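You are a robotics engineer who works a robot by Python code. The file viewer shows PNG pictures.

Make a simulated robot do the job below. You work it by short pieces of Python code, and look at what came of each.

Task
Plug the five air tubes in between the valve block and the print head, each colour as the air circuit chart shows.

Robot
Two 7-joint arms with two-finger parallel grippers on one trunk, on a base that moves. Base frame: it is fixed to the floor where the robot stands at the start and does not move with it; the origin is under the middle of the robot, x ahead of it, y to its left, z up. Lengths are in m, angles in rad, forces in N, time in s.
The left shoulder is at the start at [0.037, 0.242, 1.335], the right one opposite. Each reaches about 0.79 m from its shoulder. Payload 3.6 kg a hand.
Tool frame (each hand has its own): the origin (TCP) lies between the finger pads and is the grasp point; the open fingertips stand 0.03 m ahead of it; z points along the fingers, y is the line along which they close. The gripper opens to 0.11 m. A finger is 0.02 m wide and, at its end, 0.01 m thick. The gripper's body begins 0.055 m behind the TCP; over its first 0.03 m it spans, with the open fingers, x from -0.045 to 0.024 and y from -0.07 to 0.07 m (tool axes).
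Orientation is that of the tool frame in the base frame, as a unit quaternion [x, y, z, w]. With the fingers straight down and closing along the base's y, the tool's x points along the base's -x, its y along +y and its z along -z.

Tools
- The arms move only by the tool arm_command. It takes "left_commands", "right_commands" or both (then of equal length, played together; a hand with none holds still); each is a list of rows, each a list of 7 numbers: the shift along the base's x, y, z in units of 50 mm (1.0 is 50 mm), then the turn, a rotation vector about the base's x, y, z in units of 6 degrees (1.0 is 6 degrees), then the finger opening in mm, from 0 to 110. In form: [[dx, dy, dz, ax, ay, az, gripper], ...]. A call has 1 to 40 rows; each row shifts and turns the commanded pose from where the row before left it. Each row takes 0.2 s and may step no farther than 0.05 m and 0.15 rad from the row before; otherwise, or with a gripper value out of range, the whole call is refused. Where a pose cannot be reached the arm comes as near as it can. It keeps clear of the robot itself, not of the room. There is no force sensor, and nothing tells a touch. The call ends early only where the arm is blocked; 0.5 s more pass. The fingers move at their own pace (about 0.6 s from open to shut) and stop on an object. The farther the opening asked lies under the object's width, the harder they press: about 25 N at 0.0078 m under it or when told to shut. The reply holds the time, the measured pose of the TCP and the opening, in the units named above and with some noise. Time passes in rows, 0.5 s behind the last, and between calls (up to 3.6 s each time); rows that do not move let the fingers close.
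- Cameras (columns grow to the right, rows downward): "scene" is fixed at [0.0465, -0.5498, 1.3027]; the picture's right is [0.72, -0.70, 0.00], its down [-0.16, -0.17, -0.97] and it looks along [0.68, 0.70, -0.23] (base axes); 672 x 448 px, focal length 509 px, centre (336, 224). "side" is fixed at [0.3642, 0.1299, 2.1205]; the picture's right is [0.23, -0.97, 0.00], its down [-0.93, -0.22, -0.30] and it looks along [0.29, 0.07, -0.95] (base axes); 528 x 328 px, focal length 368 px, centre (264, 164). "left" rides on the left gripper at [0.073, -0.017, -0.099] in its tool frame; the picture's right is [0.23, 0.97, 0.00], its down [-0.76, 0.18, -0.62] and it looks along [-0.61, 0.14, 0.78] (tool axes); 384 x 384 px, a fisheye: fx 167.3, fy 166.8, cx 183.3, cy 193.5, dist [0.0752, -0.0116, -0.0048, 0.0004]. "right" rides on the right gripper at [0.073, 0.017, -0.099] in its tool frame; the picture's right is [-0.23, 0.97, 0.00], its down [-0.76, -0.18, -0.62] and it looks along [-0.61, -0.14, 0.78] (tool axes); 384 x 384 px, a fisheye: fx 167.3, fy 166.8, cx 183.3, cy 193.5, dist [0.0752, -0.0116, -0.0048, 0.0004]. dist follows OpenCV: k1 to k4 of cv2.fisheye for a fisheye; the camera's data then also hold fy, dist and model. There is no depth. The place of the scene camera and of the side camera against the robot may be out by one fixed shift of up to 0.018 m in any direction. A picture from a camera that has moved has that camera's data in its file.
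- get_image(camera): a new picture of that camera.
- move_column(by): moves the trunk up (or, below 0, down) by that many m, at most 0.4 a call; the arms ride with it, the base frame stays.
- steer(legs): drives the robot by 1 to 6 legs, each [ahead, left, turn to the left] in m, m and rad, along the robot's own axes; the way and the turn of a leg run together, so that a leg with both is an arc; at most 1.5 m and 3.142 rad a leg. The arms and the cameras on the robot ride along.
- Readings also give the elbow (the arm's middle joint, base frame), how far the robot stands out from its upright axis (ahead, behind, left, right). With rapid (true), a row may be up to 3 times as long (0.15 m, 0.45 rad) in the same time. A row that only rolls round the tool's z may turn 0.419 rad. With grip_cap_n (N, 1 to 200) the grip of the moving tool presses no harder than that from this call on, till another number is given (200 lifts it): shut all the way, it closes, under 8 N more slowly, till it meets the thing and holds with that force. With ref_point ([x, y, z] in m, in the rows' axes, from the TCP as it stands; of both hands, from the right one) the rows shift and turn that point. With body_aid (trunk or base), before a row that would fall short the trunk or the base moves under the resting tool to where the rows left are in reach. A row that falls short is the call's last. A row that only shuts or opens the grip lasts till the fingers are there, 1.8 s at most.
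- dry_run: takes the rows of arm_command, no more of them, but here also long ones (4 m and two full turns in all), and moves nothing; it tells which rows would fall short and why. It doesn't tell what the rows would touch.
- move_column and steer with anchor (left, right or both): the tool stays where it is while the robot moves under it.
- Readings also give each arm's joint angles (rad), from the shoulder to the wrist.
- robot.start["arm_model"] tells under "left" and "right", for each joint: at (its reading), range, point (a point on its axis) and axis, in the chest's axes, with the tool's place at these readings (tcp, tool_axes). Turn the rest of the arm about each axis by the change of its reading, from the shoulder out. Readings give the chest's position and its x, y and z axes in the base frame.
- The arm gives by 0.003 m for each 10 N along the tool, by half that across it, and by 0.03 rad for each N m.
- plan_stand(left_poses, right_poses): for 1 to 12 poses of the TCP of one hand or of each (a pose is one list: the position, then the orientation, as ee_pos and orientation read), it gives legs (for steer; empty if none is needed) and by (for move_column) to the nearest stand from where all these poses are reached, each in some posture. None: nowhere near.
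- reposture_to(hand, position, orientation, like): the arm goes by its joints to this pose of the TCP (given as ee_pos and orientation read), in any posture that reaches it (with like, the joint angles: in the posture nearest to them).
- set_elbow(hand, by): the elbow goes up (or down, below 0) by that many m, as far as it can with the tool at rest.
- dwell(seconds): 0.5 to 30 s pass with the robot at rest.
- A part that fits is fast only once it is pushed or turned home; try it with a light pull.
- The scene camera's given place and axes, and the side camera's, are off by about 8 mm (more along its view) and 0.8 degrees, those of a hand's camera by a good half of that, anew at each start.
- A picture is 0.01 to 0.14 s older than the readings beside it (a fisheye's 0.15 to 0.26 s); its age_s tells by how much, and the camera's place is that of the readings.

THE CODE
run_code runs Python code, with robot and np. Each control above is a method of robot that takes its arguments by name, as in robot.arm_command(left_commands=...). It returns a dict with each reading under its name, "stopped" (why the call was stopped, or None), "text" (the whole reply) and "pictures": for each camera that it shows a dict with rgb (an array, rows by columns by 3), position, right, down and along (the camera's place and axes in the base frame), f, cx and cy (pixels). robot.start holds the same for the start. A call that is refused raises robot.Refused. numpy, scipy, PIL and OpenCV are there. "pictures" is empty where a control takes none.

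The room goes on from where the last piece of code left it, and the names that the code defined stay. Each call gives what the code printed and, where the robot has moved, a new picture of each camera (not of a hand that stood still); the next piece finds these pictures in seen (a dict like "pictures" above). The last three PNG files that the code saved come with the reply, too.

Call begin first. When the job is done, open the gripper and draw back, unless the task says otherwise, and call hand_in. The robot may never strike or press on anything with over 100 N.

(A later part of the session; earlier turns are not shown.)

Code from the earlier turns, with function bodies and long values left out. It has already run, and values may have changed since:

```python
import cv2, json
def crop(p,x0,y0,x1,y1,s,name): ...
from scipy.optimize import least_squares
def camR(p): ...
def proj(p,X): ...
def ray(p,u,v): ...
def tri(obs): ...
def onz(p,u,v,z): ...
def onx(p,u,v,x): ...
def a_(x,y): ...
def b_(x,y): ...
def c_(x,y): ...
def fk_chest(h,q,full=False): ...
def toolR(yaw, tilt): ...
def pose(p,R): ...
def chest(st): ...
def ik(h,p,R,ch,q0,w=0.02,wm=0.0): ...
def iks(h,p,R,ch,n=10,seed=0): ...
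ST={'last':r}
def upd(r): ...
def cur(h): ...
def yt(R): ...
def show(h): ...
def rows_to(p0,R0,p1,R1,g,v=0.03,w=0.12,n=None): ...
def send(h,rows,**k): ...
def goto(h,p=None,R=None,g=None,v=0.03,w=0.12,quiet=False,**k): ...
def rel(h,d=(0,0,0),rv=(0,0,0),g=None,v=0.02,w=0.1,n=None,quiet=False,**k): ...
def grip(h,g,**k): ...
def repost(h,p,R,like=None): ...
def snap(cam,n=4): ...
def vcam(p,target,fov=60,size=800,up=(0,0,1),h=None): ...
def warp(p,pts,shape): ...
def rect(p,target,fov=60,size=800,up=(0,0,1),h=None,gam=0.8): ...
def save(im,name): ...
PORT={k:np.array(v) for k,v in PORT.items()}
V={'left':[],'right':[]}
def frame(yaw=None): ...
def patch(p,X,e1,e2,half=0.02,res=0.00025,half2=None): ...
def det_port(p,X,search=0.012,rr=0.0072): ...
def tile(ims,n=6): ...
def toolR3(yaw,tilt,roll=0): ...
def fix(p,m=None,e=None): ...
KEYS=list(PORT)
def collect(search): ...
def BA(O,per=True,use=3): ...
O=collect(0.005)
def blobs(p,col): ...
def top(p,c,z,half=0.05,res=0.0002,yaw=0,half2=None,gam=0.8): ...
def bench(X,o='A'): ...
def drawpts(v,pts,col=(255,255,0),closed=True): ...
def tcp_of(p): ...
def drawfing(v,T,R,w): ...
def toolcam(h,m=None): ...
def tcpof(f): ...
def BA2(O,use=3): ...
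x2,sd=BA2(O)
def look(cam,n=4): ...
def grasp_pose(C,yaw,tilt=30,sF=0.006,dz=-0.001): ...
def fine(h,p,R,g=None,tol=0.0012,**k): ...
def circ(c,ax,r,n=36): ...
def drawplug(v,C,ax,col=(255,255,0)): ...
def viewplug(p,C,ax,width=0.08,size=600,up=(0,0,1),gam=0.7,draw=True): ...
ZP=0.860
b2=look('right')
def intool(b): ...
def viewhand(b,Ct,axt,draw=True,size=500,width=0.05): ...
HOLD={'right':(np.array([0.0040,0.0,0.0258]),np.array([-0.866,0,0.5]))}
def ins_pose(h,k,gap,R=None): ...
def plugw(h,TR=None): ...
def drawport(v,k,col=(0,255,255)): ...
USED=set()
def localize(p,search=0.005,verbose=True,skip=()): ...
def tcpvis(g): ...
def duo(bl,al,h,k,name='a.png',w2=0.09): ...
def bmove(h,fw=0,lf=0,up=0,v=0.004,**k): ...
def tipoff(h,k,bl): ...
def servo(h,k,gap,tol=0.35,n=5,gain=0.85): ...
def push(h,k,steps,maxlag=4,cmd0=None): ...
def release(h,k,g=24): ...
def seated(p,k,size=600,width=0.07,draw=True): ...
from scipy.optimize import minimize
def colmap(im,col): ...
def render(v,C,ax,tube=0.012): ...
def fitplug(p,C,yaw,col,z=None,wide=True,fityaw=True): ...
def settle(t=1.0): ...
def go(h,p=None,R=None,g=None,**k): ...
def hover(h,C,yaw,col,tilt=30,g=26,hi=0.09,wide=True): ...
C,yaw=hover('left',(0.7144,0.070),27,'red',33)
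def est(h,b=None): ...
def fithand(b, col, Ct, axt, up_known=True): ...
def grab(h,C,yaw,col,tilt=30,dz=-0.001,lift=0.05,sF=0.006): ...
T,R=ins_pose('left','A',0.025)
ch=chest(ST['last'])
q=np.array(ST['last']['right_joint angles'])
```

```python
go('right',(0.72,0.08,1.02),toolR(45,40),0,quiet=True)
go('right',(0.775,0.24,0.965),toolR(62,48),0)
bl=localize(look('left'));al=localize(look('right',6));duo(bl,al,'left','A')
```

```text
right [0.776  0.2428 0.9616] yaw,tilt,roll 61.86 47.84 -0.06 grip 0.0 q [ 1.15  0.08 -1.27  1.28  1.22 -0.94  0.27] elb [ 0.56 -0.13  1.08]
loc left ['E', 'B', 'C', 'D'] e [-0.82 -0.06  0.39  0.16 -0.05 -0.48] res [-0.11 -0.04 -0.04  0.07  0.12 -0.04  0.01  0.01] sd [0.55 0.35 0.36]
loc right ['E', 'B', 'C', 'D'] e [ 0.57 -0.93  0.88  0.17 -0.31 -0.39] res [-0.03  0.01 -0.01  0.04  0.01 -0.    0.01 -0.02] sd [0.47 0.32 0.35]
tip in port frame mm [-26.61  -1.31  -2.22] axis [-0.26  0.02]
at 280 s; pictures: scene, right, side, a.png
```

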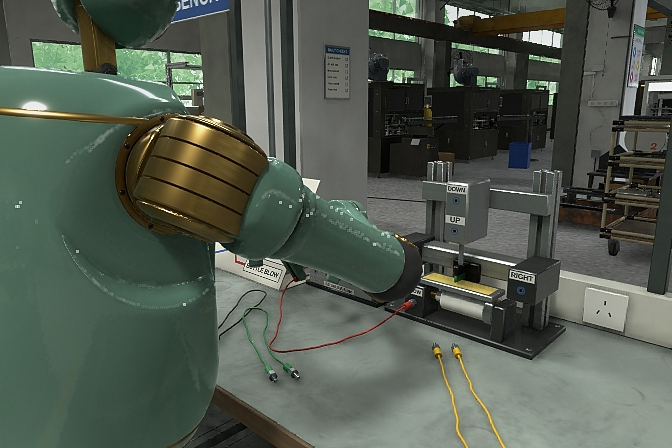

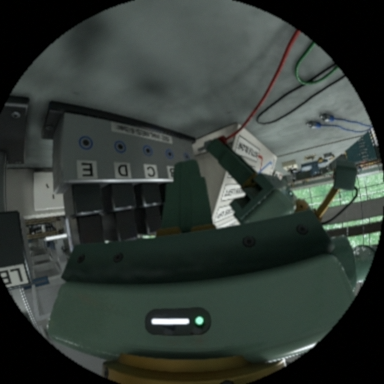

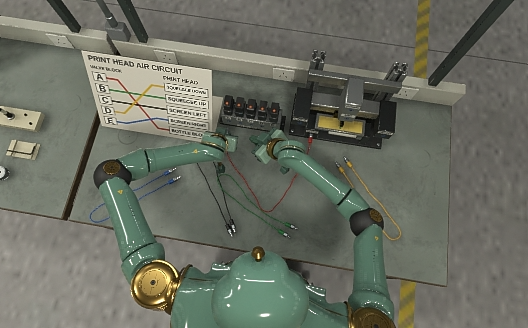

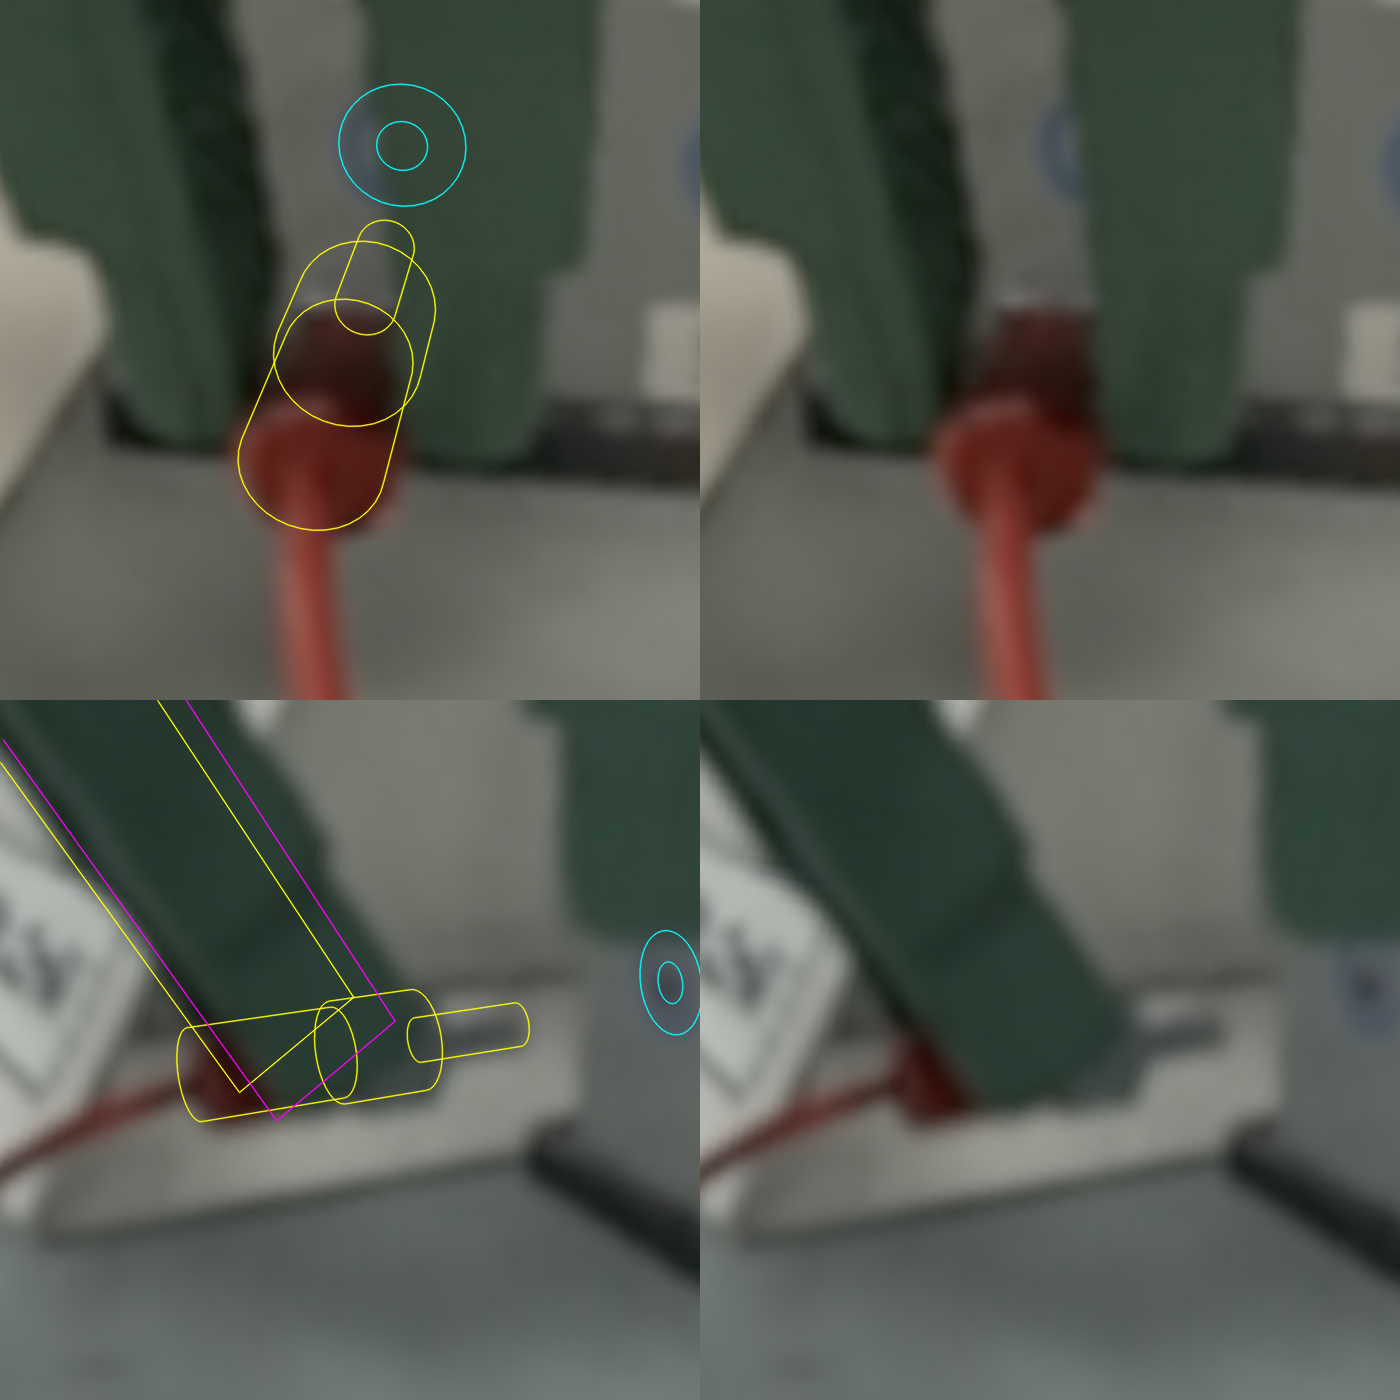

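```python
def adj(h,along=0,up=0,side=0,pitch=0):
    Ct,axt=HOLD[h];upt=np.cross(axt,[0,1,0]);upt*=np.sign(-upt[2])
    a=np.radians(pitch);HOLD[h]=(Ct+(along*axt+up*upt+np.array([0,side,0]))/1000,axt*np.cos(a)+upt*np.sin(a));print(HOLD[h])
adj('left',0.8,-0.6)
bl=servo('left','A',10,tol=1,n=1)
bl=servo('left','A',3)
al=localize(look('right',6));duo(bl,al,'left','A')
```

```text
(array([0.0055, 0.    , 0.0269]), array([-0.8401,  0.    ,  0.5424]))
 tip [-25.83  -1.3   -2.77] ['E', 'B', 'C', 'D']
 tip [-12.9    1.4    0.64] ['E', 'B', 'C', 'D']
 tip [-12.72   1.42   0.69] ['E', 'B', 'C', 'D']
 tip [-5.3   0.69  0.55] ['E', 'B', 'C', 'D']
 tip [-3.39  0.19  0.16] ['E', 'B', 'C', 'D']
loc right ['E', 'B', 'C', 'D'] e [ 0.64 -0.89  0.87  0.16 -0.32 -0.4 ] res [-0.03  0.01 -0.01  0.03  0.    0.01  0.01 -0.03] sd [0.47 0.32 0.35]
tip in port frame mm [-3.39  0.19  0.16] axis [ 0.12 -0.08]
at 294 s; pictures: scene, left, side, a.png
```

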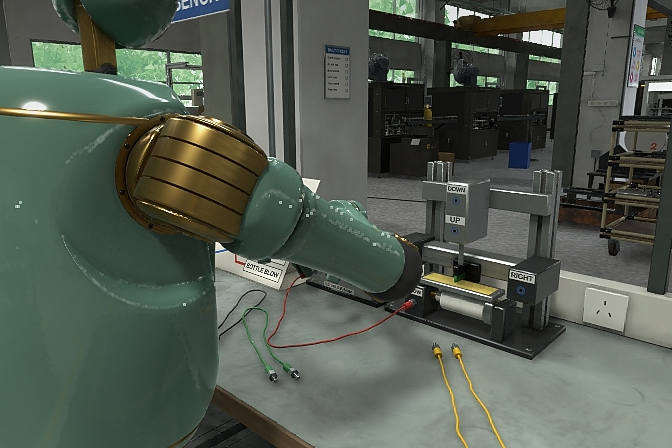

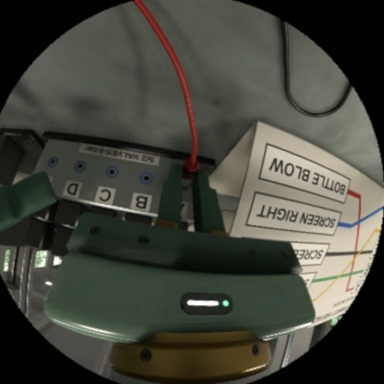

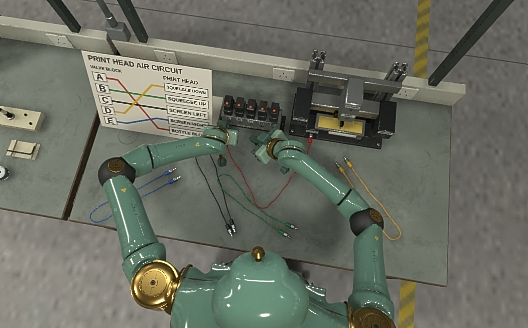

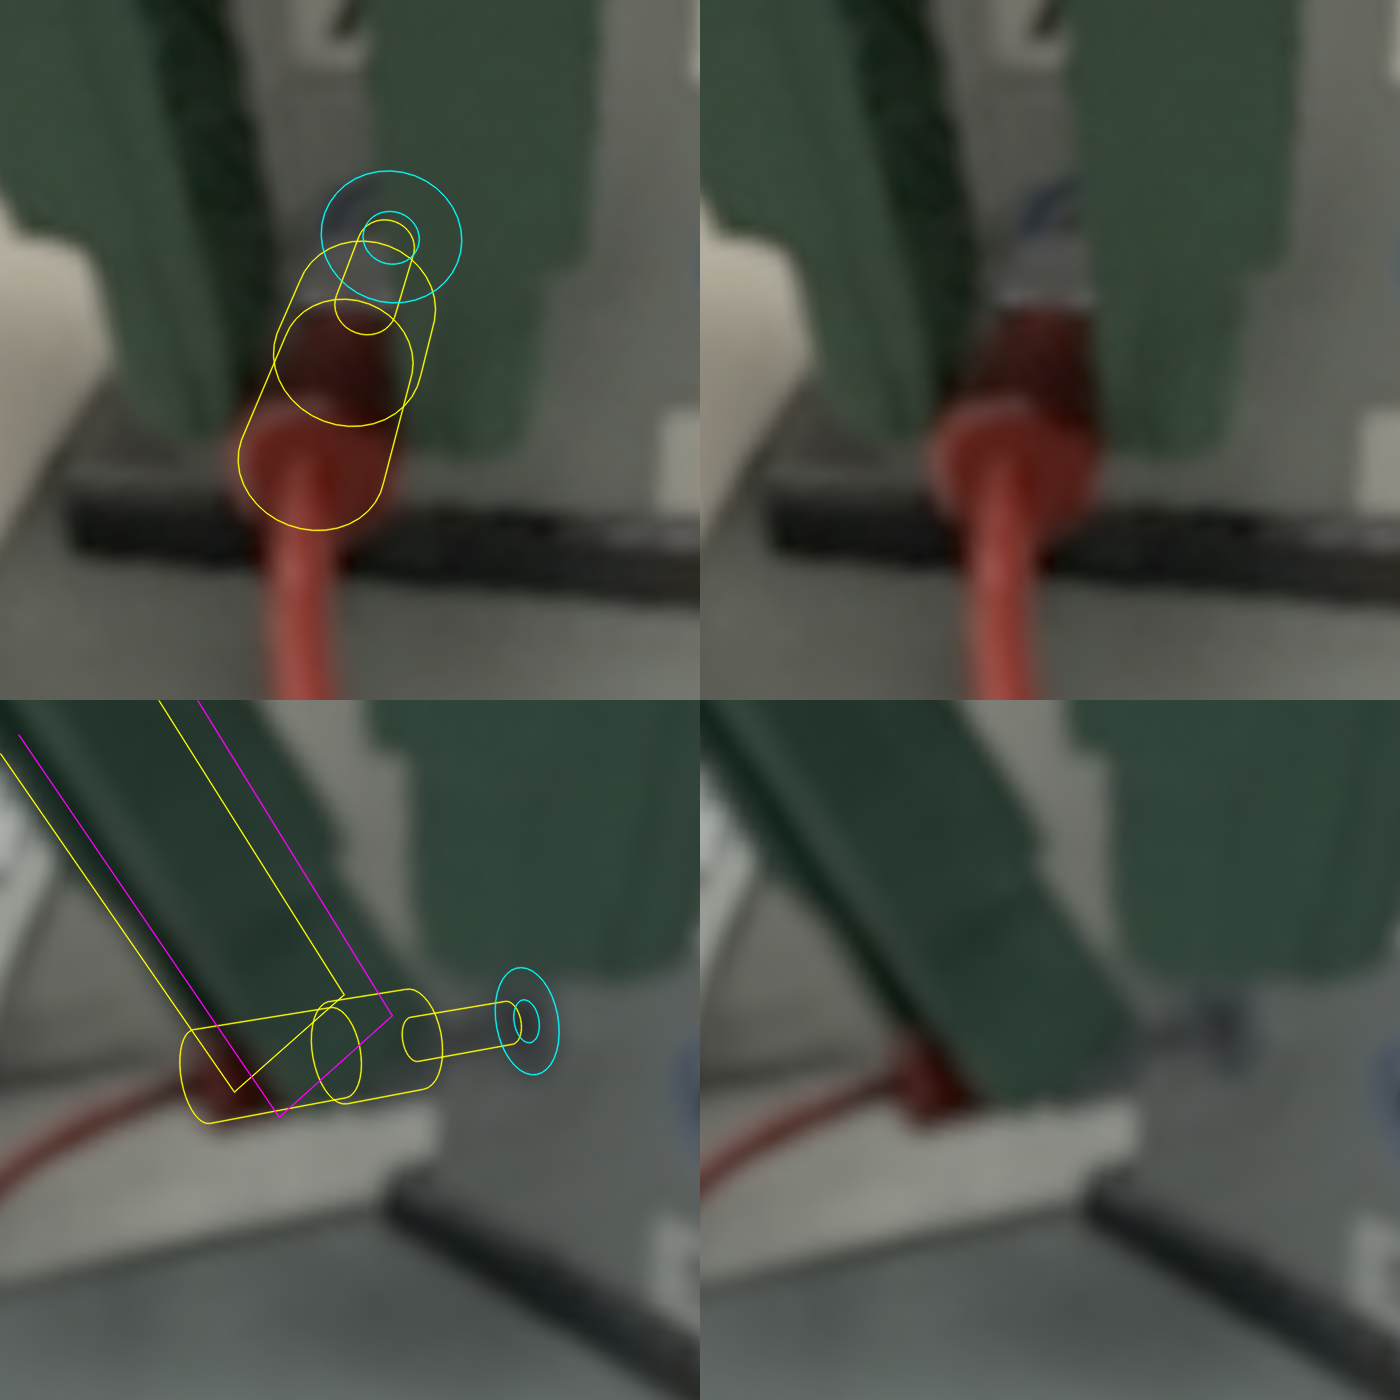

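```python
def insert(h,k):
    bl=localize(look(h,2),verbose=False);o=tipoff(h,k,bl);cmd=o[0];ims=[viewhand(bl,*HOLD[h],size=300)];ok=False;prev=o[0]
    for i in range(14):
        s=3 if cmd<17 else 2
        r=bmove(h,s,v=0.0015);cmd+=s
        bl=localize(look(h,2),verbose=False);o=tipoff(h,k,bl);ims.append(viewhand(bl,*HOLD[h],size=300));lag=cmd-o[0]
        print('cmd %.1f'%cmd,'tip',o.round(2),'lag %.1f'%lag,'ytr',np.array(yt(tcpvis(bl)[1])),'w',ST['last'][h+'_grip_width'],len(bl['loc']))
        if r['stopped'] or (o[0]<6 and lag>3.3):print('BLOCKED');break
        if lag>7 and o[0]-prev<0.6:ok=o[0]>12.5;break
        if lag>9 or o[0]>19:break
        prev=o[0]
    save(tile(ims,5),'b.png');ST['cmd']=cmd;ST['tip']=o[0];print('home' if ok else 'NOT HOME');return ok,bl
def tug(h,k):
    t0=ST['tip'];bmove(h,t0-ST['cmd']-1.5,v=0.002);bl=localize(look(h,2),verbose=False);t1=tipoff(h,k,bl)[0]
    bmove(h,8,v=0.002);bl=localize(look(h,2),verbose=False);t2=tipoff(h,k,bl)[0]
    bmove(h,-5,v=0.002);bl=localize(look(h,2),verbose=False);t3=tipoff(h,k,bl)[0]
    print('home %.2f pulled %.2f pushed %.2f eased %.2f'%(t0,t1,t2,t3));return bl
ok,bl=insert('left','A')
if ok:bl=tug('left','A')
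al=localize(look('right',4));duo(bl,al,'left','A')
```

```text
cmd -0.4 tip [0.31 0.06 0.96] lag -0.7 ytr [ 3.25 32.77 -0.01] w 0.0122 4
cmd 2.6 tip [ 2.06 -0.08  0.45] lag 0.6 ytr [ 3.27 32.66  0.03] w 0.0122 4
cmd 5.6 tip [ 3.85 -0.05  0.49] lag 1.8 ytr [ 3.24 32.55  0.03] w 0.0122 4
cmd 8.6 tip [ 7.56 -0.13  0.39] lag 1.1 ytr [ 3.39 32.63  0.05] w 0.0122 4
cmd 11.6 tip [ 9.08 -0.16  0.47] lag 2.5 ytr [ 3.37 32.34  0.13] w 0.0122 4
cmd 14.6 tip [10.41 -0.23  0.26] lag 4.2 ytr [ 3.32 32.26  0.08] w 0.0122 4
cmd 17.6 tip [14.62 -0.17  0.39] lag 3.0 ytr [ 3.2  32.3   0.05] w 0.0122 4
cmd 19.6 tip [14.52 -0.14  0.31] lag 5.1 ytr [ 3.26 32.02  0.05] w 0.0122 4
cmd 21.6 tip [14.79 -0.22  0.18] lag 6.8 ytr [ 3.16 31.89  0.12] w 0.0122 4
cmd 23.6 tip [14.57 -0.07 -0.16] lag 9.0 ytr [ 3.23 31.41  0.09] w 0.0122 4
home
home 14.57 pulled 14.61 pushed 14.83 eased 14.60
loc right ['E', 'B', 'C', 'D'] e [ 0.65 -0.82  0.8   0.08 -0.31 -0.48] res [-0.05 -0.01 -0.06 -0.03  0.04  0.08  0.04 -0.01] sd [0.49 0.33 0.36]
tip in port frame mm [14.6  -0.05  0.27] axis [ 0.19 -0.21]
at 320 s; pictures: scene, left, side, b.png, a.png
```

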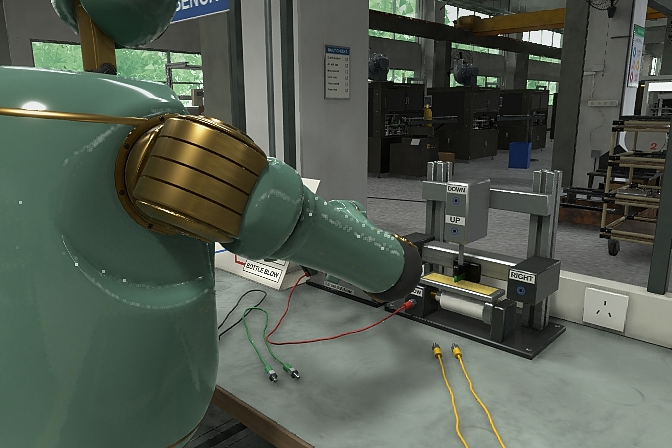

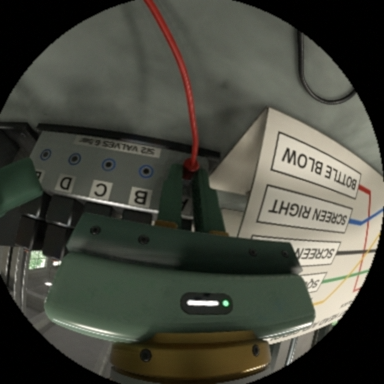

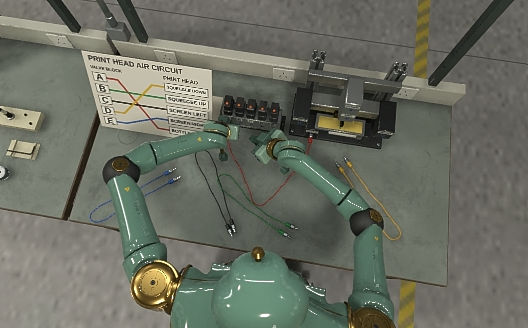

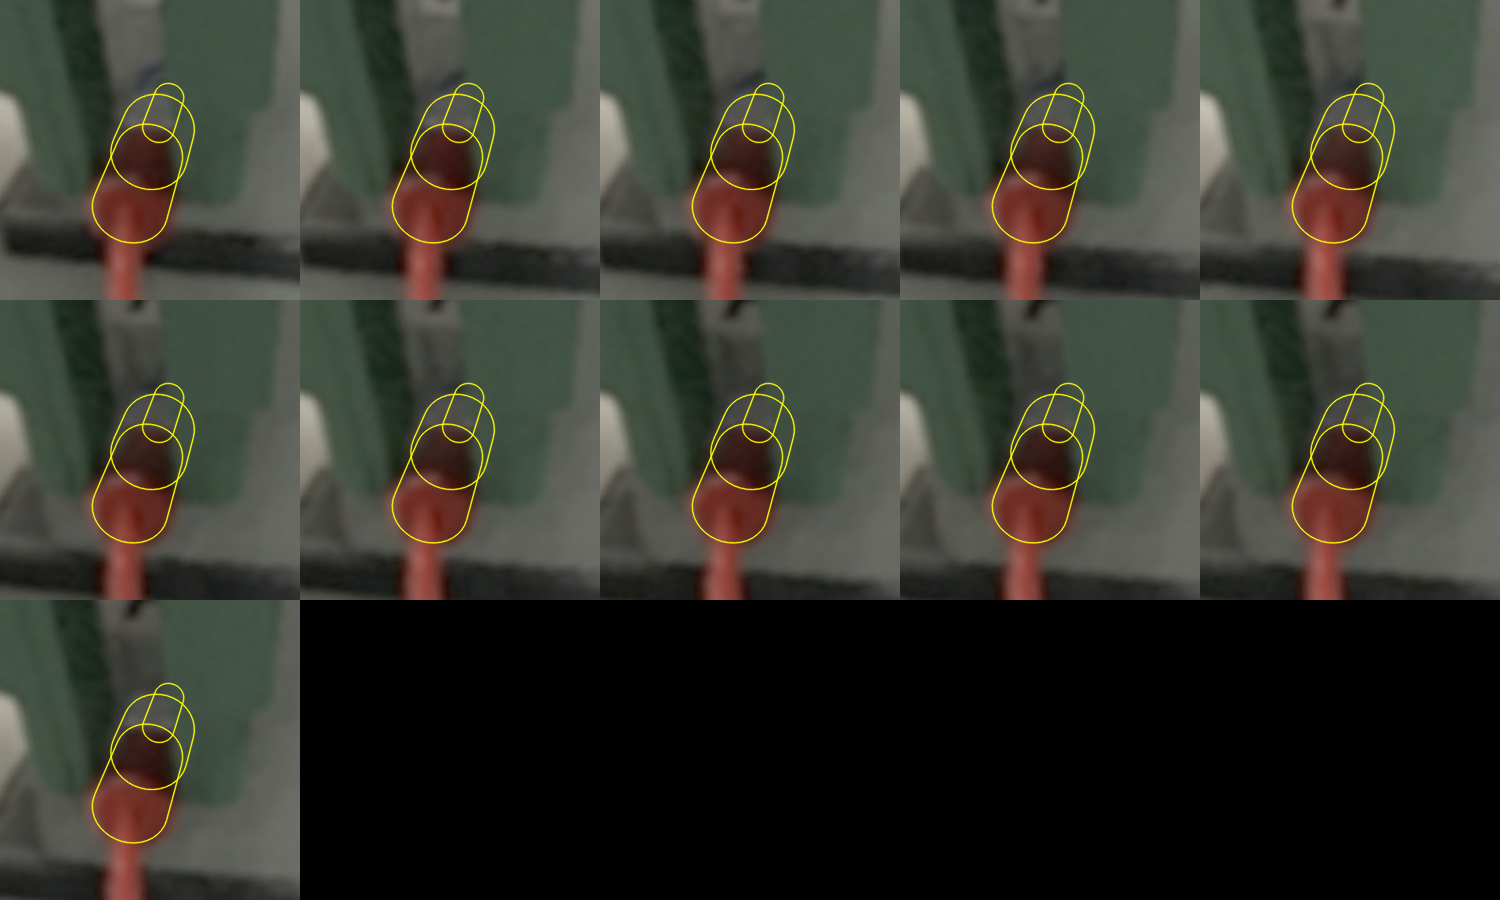

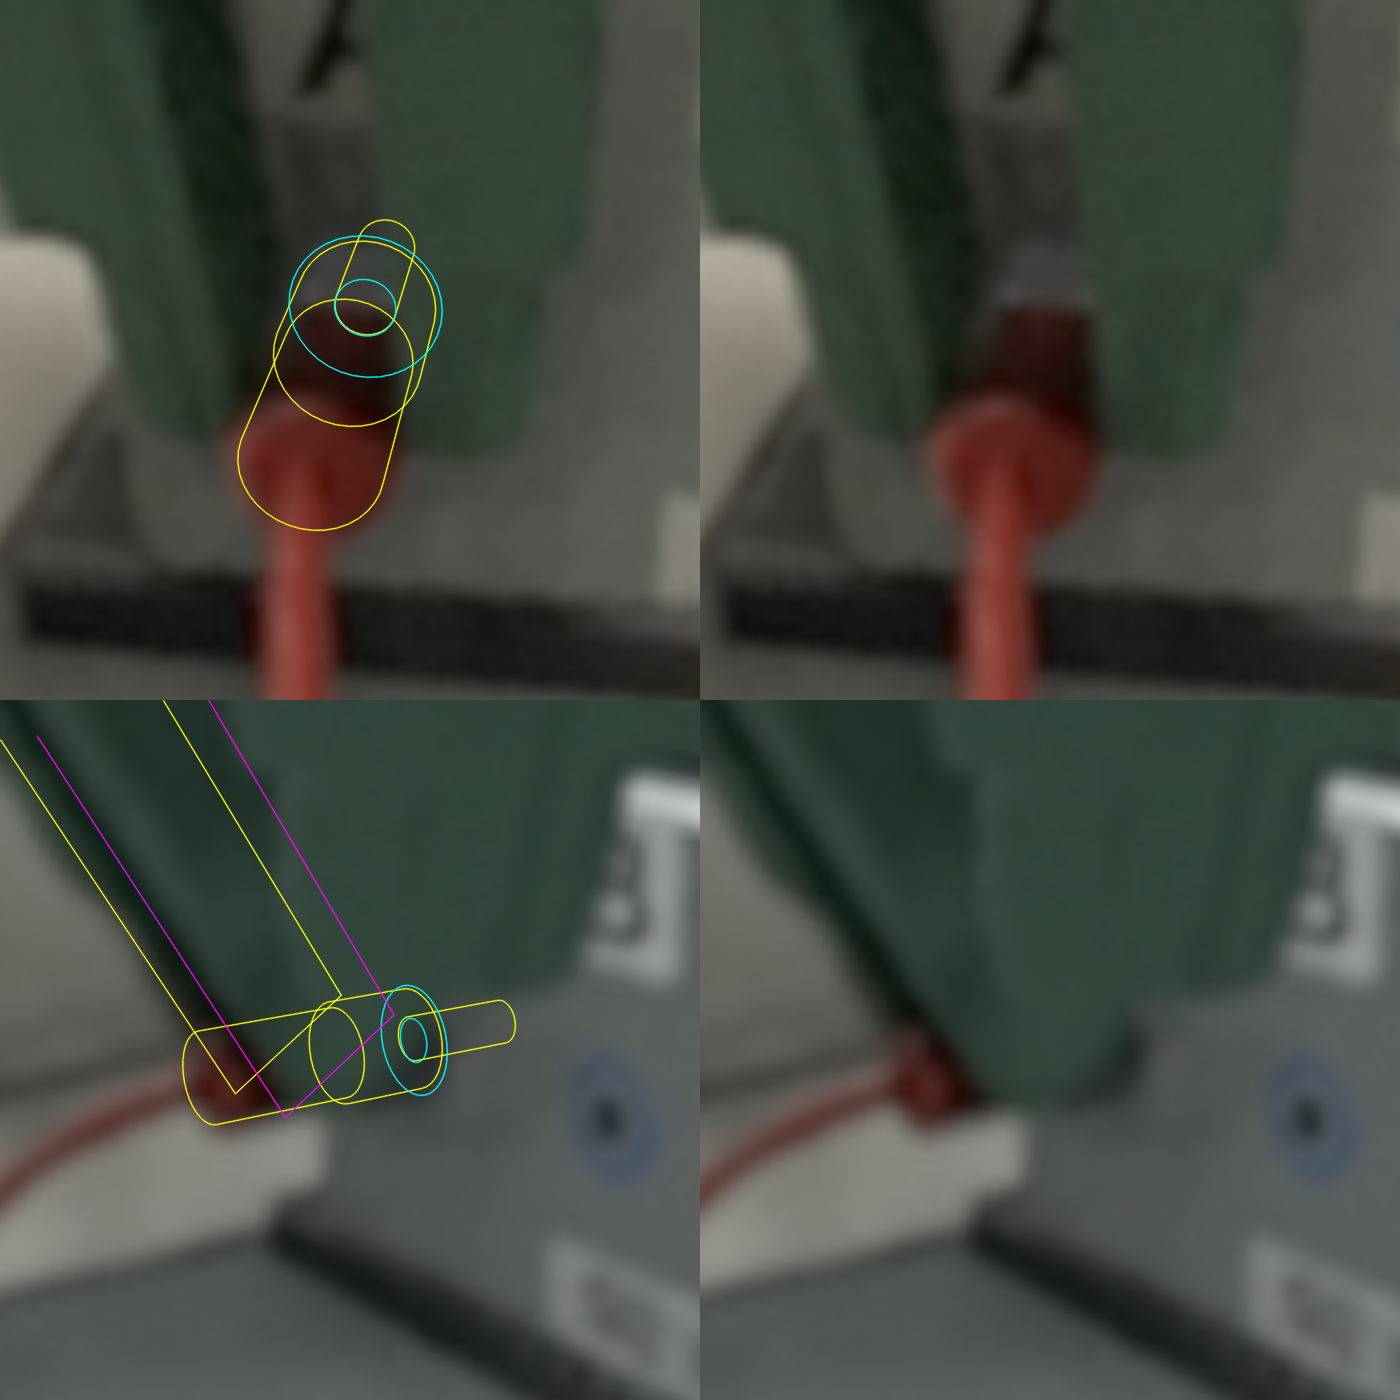

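```python
release('left','A')
al=localize(look('right',4));im=[seated(al,'A',400,draw=d) for d in(True,False)]
go('left',(0.66,0.50,1.08),toolR(0,30),26,quiet=True)
go('right',(0.70,0.05,1.05),toolR(30,35),26,quiet=True)
go('right',(0.66,-0.25,1.08),toolR(3,30),26,quiet=True)
vs=sorted({(o[0],o[1]) for o in O});E2=dict(zip(vs,x2[46:].reshape(-1,6)))
FV=[fix(V[h][i],None,e) for (h,i),e in E2.items()]
n_,l_,u_=frame()
LM={}
for k in 'ABCDE':LM['l'+k]=dict(X=PORT[k]+0.0265*u_,a=0.013,b=0.012)
LM['lV1']=dict(X=PORT['C']-0.0225*u_+0.03*l_,a=0.02,b=0.008);LM['lV2']=dict(X=PORT['C']-0.0225*u_-0.03*l_,a=0.02,b=0.008)
for k in('LEFT','RIGHT','BLOW','UP','DOWN'):LM['l'+k]=dict(X=PORT[k]+0.023*u_,a=0.02,b=0.009)
RES=0.0004
def lpatch(p,m,ex=0):return patch(p,m['X'],-l_,-u_,m['a']+ex,RES,m['b']+ex)
def ncc(a,b):return np.corrcoef(a.ravel(),b.ravel())[0,1]
T=[]
for k,m in LM.items():
    c=[]
    for f in FV:
        d=m['X']-f['position'];uv=proj(f,m['X'])[0];L=np.linalg.norm(d)
        if L<0.26 and d[0]/L>0.7 and np.hypot(*(uv-[190,193]))<170:
            im_=lpatch(f,m);g=(im_[...,1]-(im_[...,0]+im_[...,2])/2)/(im_.mean(2)+10)
            if (g>0.2).mean()<0.005:c.append((L,im_.mean(2)))
    if not c:print(k,'none');continue
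    sc_=[sum(ncc(a[1],b[1]) for b in c) for a in c];ref=c[int(np.argmax(sc_))][1];c=[a for a in c if ncc(a[1],ref)>0.85]
    t=np.mean([(a[1]-a[1].mean())/a[1].std() for a in c],0);m['t']=t.astype(np.float32);print(k,len(c),end='; ')
    T.append(cv2.resize(np.dstack([np.clip(128+60*t,0,255).astype(np.uint8)]*3),None,fx=2,fy=2))
save(tile(T,6),'b.png');save(tile(im),'c.png')
def overview(name='a.png'):
    Dn=fix(snap('side',2));im=top(Dn,(0.68,0.2),ZP,half=0.6,res=0.0008,half2=0.3)
    for y in np.arange(-0.3,0.8,0.1):
        j=int((0.8-y)/0.0008);cv2.line(im,(j,0),(j,12),(255,255,0));cv2.putText(im,'%.1f'%y,(j+2,24),0,0.45,(255,255,0))
    for x in np.arange(0.4,0.95,0.1):
        i=int((0.98-x)/0.0008);cv2.line(im,(0,i),(12,i),(255,255,0));cv2.putText(im,'%.1f'%x,(14,i+4),0,0.45,(255,255,0))
    save(im,name)
def ov(j,i):return np.array([0.98-i*0.0008,0.8-j*0.0008])
overview()
```

```text
loc right ['E', 'B', 'C', 'D'] e [ 0.65 -0.83  0.85  0.22 -0.31 -0.45] res [-0.02 -0.02 -0.02  0.01  0.03  0.03 -0.01  0.01] sd [0.48 0.32 0.35]
!! off by [-0.0011 -0.0006  0.0052]
lA 5; lB 7; lC 8; lD 8; lE 2; lV1 4; lV2 5; lLEFT 3; lRIGHT 2; lBLOW 6; lUP 2; lDOWN 3;
at 338 s; pictures: scene, right, left, side, b.png, c.png, a.png
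```

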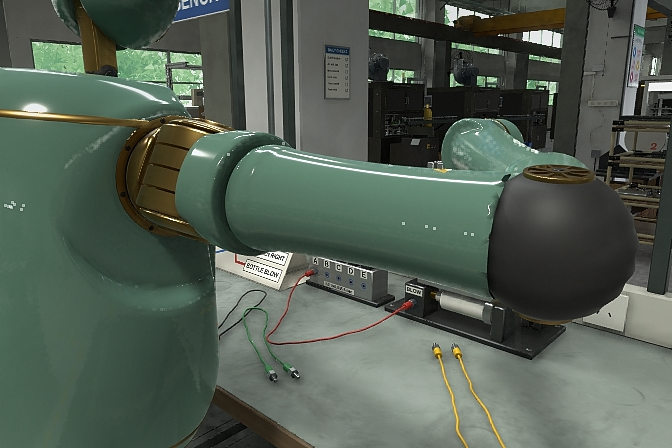

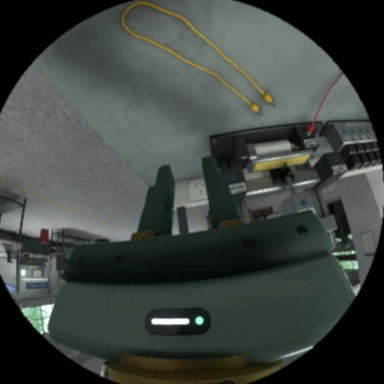

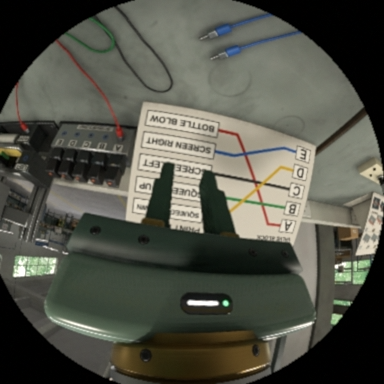

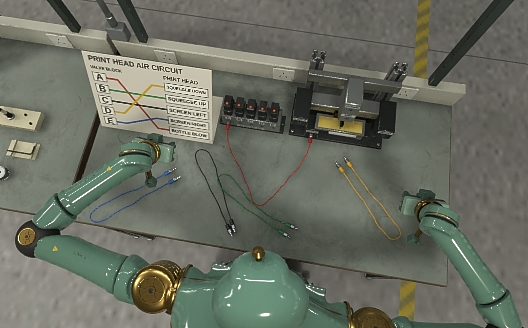

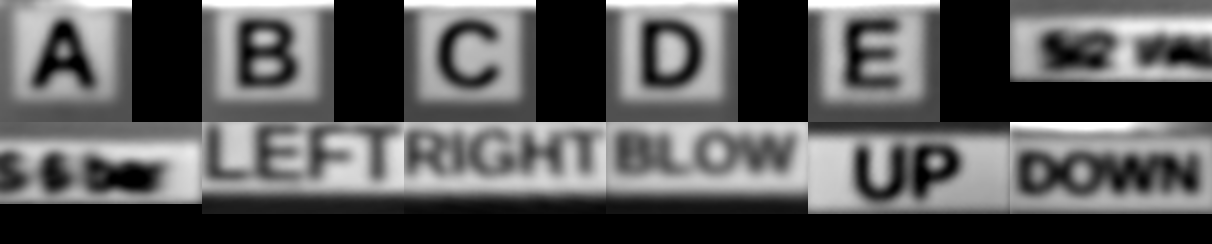

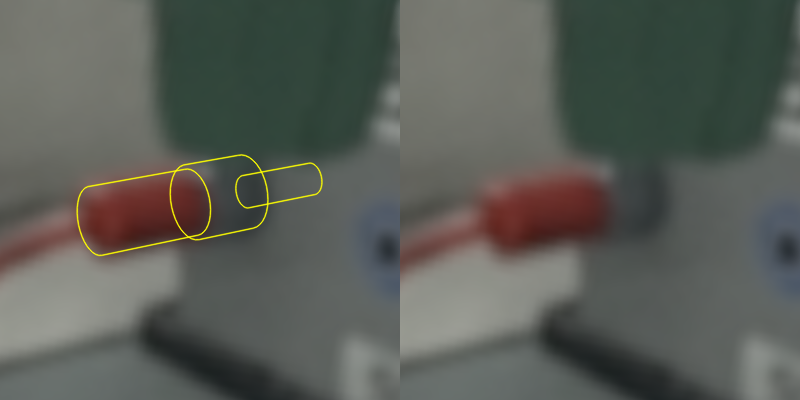

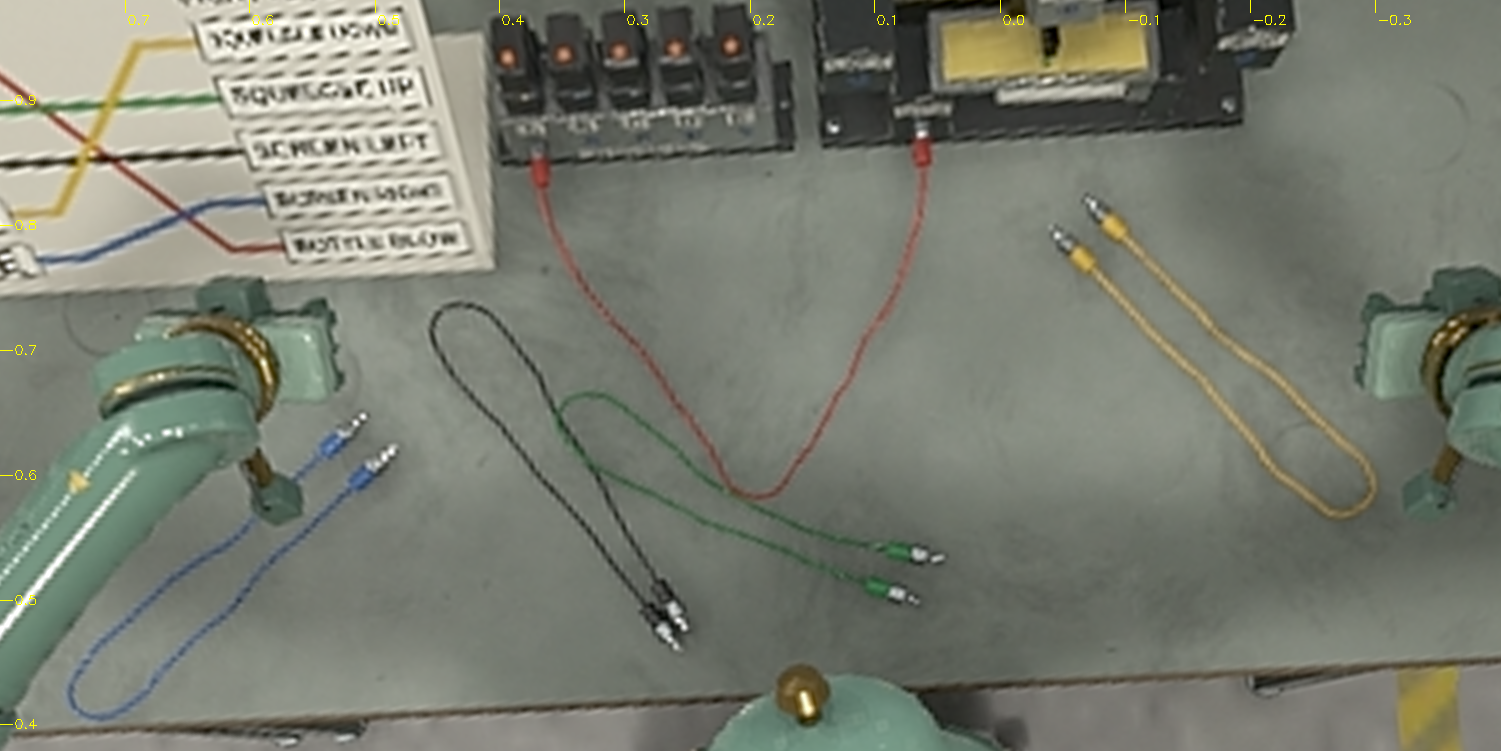

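```python
def det_lm(f,m,search=0.004):
    im=lpatch(f,m,search);c=cv2.matchTemplate(im.mean(2).astype(np.float32),m['t'],cv2.TM_CCOEFF_NORMED)
    i,j=np.unravel_index(c.argmax(),c.shape)
    if min(i,j)<1 or i>c.shape[0]-2 or j>c.shape[1]-2:return None
    s=lambda a,b,d:0.5*(a-d)/(a-2*b+d)
    X=m['X']-l_*(j+s(c[i,j-1],c[i,j],c[i,j+1])-(c.shape[1]-1)/2)*RES-u_*(i+s(c[i-1,j],c[i,j],c[i+1,j])-(c.shape[0]-1)/2)*RES
    return dict(uv=proj(f,X)[0],s=c[i,j])
def localize(p,search=0.005,verbose=True,skip=(),lm=True):
    f=fix(p);D_=[]
    def vis(X):
        uv=proj(f,X)[0];d=X-f['position'];return np.hypot(*(uv-[190,193]))<182 and d[0]/np.linalg.norm(d)>0.35 and np.linalg.norm(d)<0.36
    for k in KEYS:
        if k in USED or k in skip or not vis(PORT[k]):continue
        d=det_port(f,PORT[k],search)
        if d and d['s']>3.5 and d['s2']>8 and np.linalg.norm(d['X']-d['X2'])<0.0009:d.update(P=PORT[k],sg=0.15);D_.append((k,d))
    for k,m in LM.items():
        if lm and 't' in m and k not in skip and vis(m['X']):
            d=det_lm(f,m)
            if d and d['s']>0.84:d.update(P=m['X'],sg=0.25);D_.append((k,d))
    def res(e,raw=False):
        g=fix(p,None,e);r=np.ravel([(proj(g,d['P'])[0]-d['uv'])/(1 if raw else d['sg']) for k,d in D_])
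        return r if raw else np.r_[r,e[:3]/0.001,e[3:]/0.0015]
    s=least_squares(res,np.zeros(6),loss='soft_l1',x_scale=0.001);g=fix(p,None,s.x);g['loc']=D_
    sd=np.sqrt(np.diag(np.linalg.inv(s.jac.T@s.jac)))
    if verbose:print('loc',p['cam'],[k for k,d in D_],'e',(s.x*1000).round(2),'res',res(s.x,True).round(2),'sd',(sd[:3]*1000).round(2))
    return g
for p in(bl,al):localize(p);localize(p,skip=KEYS);localize(p,lm=False)
go('left',(0.62,0.28,1.02),toolR(-45,30),26)
C,yaw=hover('left',(0.539,0.082),-98,'green',30,g=24)
```

```text
loc left ['E', 'B', 'C', 'D', 'lB', 'lC', 'lV1', 'lV2'] e [ 0.6   0.41  0.12 -0.43 -0.25  0.02] res [-0.05 -0.04 -0.17 -0.02  0.01  0.03 -0.07  0.04  0.24 -0.28  0.23 -0.    0.11  0.13  0.13  0.06] sd [0.4  0.28 0.29]
loc left ['lB', 'lC', 'lV1', 'lV2'] e [ 0.78  0.49 -0.   -0.29 -0.19  0.25] res [ 0.08 -0.23  0.03  0.04 -0.04  0.12 -0.06  0.05] sd [0.63 0.31 0.36]
loc left ['E', 'B', 'C', 'D'] e [ 0.67  0.25  0.15 -0.05 -0.15  0.13] res [-0.01 -0.03 -0.06 -0.03  0.09  0.02 -0.01  0.05] sd [0.4  0.28 0.3 ]
loc right ['E', 'B', 'C', 'D', 'lC', 'lD', 'lE', 'lV1', 'lV2'] e [ 0.73 -0.88  0.79  0.86 -0.19 -0.43] res [ 0.   -0.    0.   -0.03  0.05  0.01  0.02 -0.   -0.16  0.07 -0.12  0.17 -0.03 -0.31  0.09  0.17 -0.05  0.03] sd [0.44 0.29 0.34]
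loc right ['lC', 'lD', 'lE', 'lV1', 'lV2'] e [ 0.87 -0.84  0.75  0.9  -0.19 -0.49] res [-0.1   0.06 -0.07  0.16 -0.01 -0.32  0.15  0.15 -0.   -0.01] sd [0.63 0.44 0.42]
loc right ['E', 'B', 'C', 'D'] e [ 0.65 -0.83  0.85  0.22 -0.31 -0.45] res [-0.02 -0.02 -0.02  0.01  0.03  0.03 -0.01  0.01] sd [0.48 0.32 0.35]
left [0.6212 0.2782 1.0182] yaw,tilt,roll -45.24 30.11 -0.27 grip 0.026 q [ 1.71  1.08 -1.82  2.39  1.42 -1.14  0.96] elb [0.46 0.61 1.23]
left [0.5396 0.0922 0.9161] yaw,tilt,roll -98.28 29.82 0.11 grip 0.0241 q [ 1.46  0.45 -1.89  2.09  1.43 -0.94  0.26] elb [0.57 0.46 1.16]
fit [0.5383 0.081  0.86  ] -101.2 corr 0.984
at 351 s; pictures: scene, left, side, a.png
```

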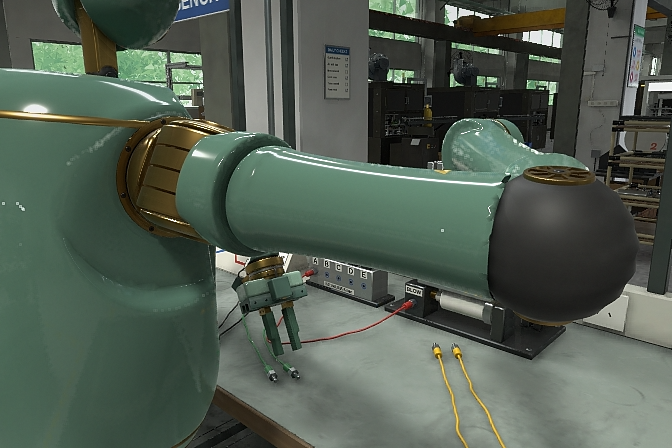

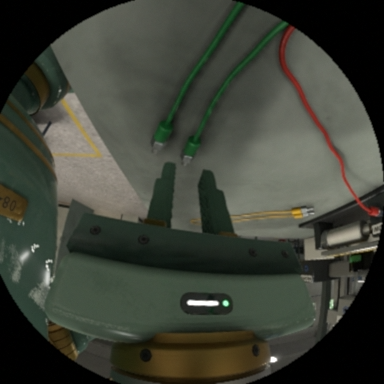

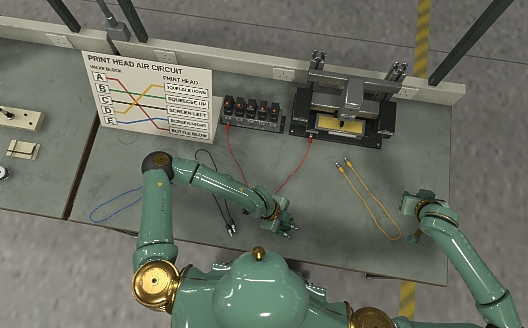

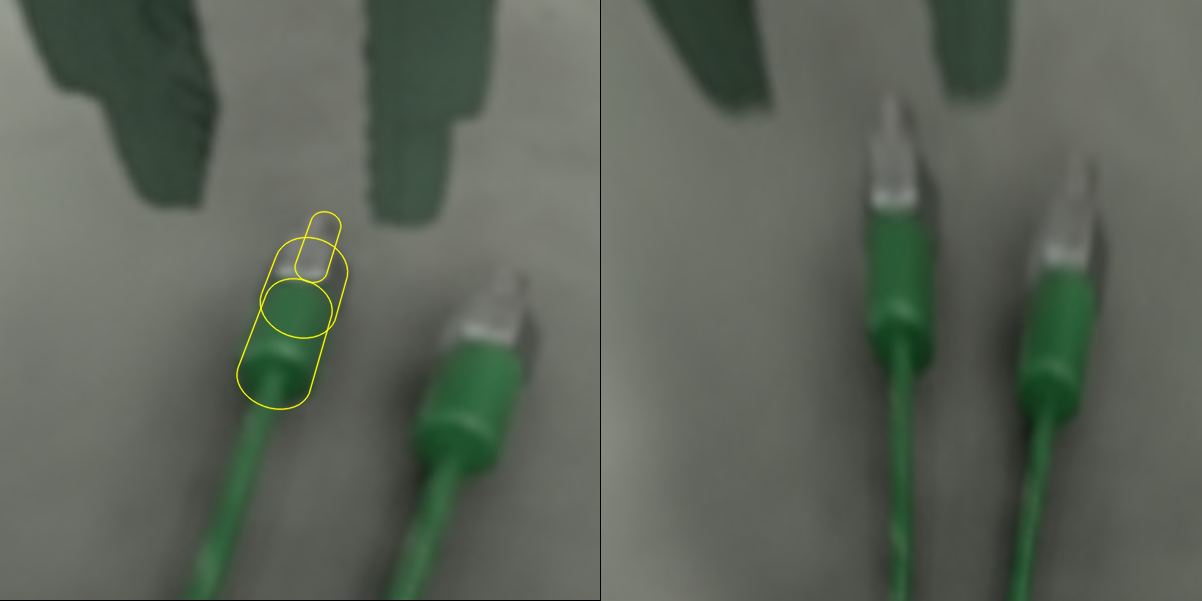

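```python
def grab(h,C,yaw,col,tilt=30,dz=-0.001,lift=0.05,sF=0.006):
    T,R=grasp_pose(C,yaw,tilt,sF=sF,dz=dz)
    go(h,T+[0,0,0.008],R,v=0.007,quiet=True)
    e=T-est(h)[0];rel(h,e,v=0.003,quiet=True)
    e=T-est(h)[0];print('err',(e*1000).round(1))
    if np.abs(e).max()>0.0009:rel(h,e*0.8,v=0.003,quiet=True)
    b0=look(h,3);T0,R0=est(h,b0);b0e=fix(b0,None,np.r_[T0-tcpof(b0)[0],0,0,0])
    C0,_=fitplug(b0e,C,yaw,col,wide=False,fityaw=False);print('b0 Ct',R0.T@(C0-T0))
    grip(h,0,quiet=True);rel(h,n=2,quiet=True);b1=look(h,3);Tg,Rg=est(h,b1)
    Ct=Rg.T@(np.array(C)-Tg);axt=Rg.T@frame(yaw)[0];Ct[1]=0;axt[1]=0;axt/=np.linalg.norm(axt)
    print('grasp err',((Tg-T)*1000).round(1),'Ct',Ct,'w',ST['last'][h+'_grip_width'])
    rel(h,(0,0,lift),v=0.008,quiet=True);b2=look(h,4)
    HOLD[h]=(Ct,axt);adj(h,0.8,-0.6);Ct,axt=HOLD[h];print('w',ST['last'][h+'_grip_width']);ST['b']=(b0,b1,b2)
    save(tile([viewhand(b,Ct,axt,d,size=450) for d in(True,False) for b in(b0,b1,b2)],3),'a.png')
grab('left',C,yaw+1,'green',30)
```

```text
err [1.9 0.9 0.1]
fit [0.5385 0.0821 0.86  ] -100.2 corr 0.958
b0 Ct [0.0063 0.0002 0.0256]
grasp err [-0.  -0.5  0.2] Ct [0.0053 0.     0.026 ] w 0.0121
(array([0.0049, 0.    , 0.0269]), array([-0.8655,  0.    ,  0.5009]))
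w 0.0121
at 364 s; pictures: scene, left, side, a.png
```

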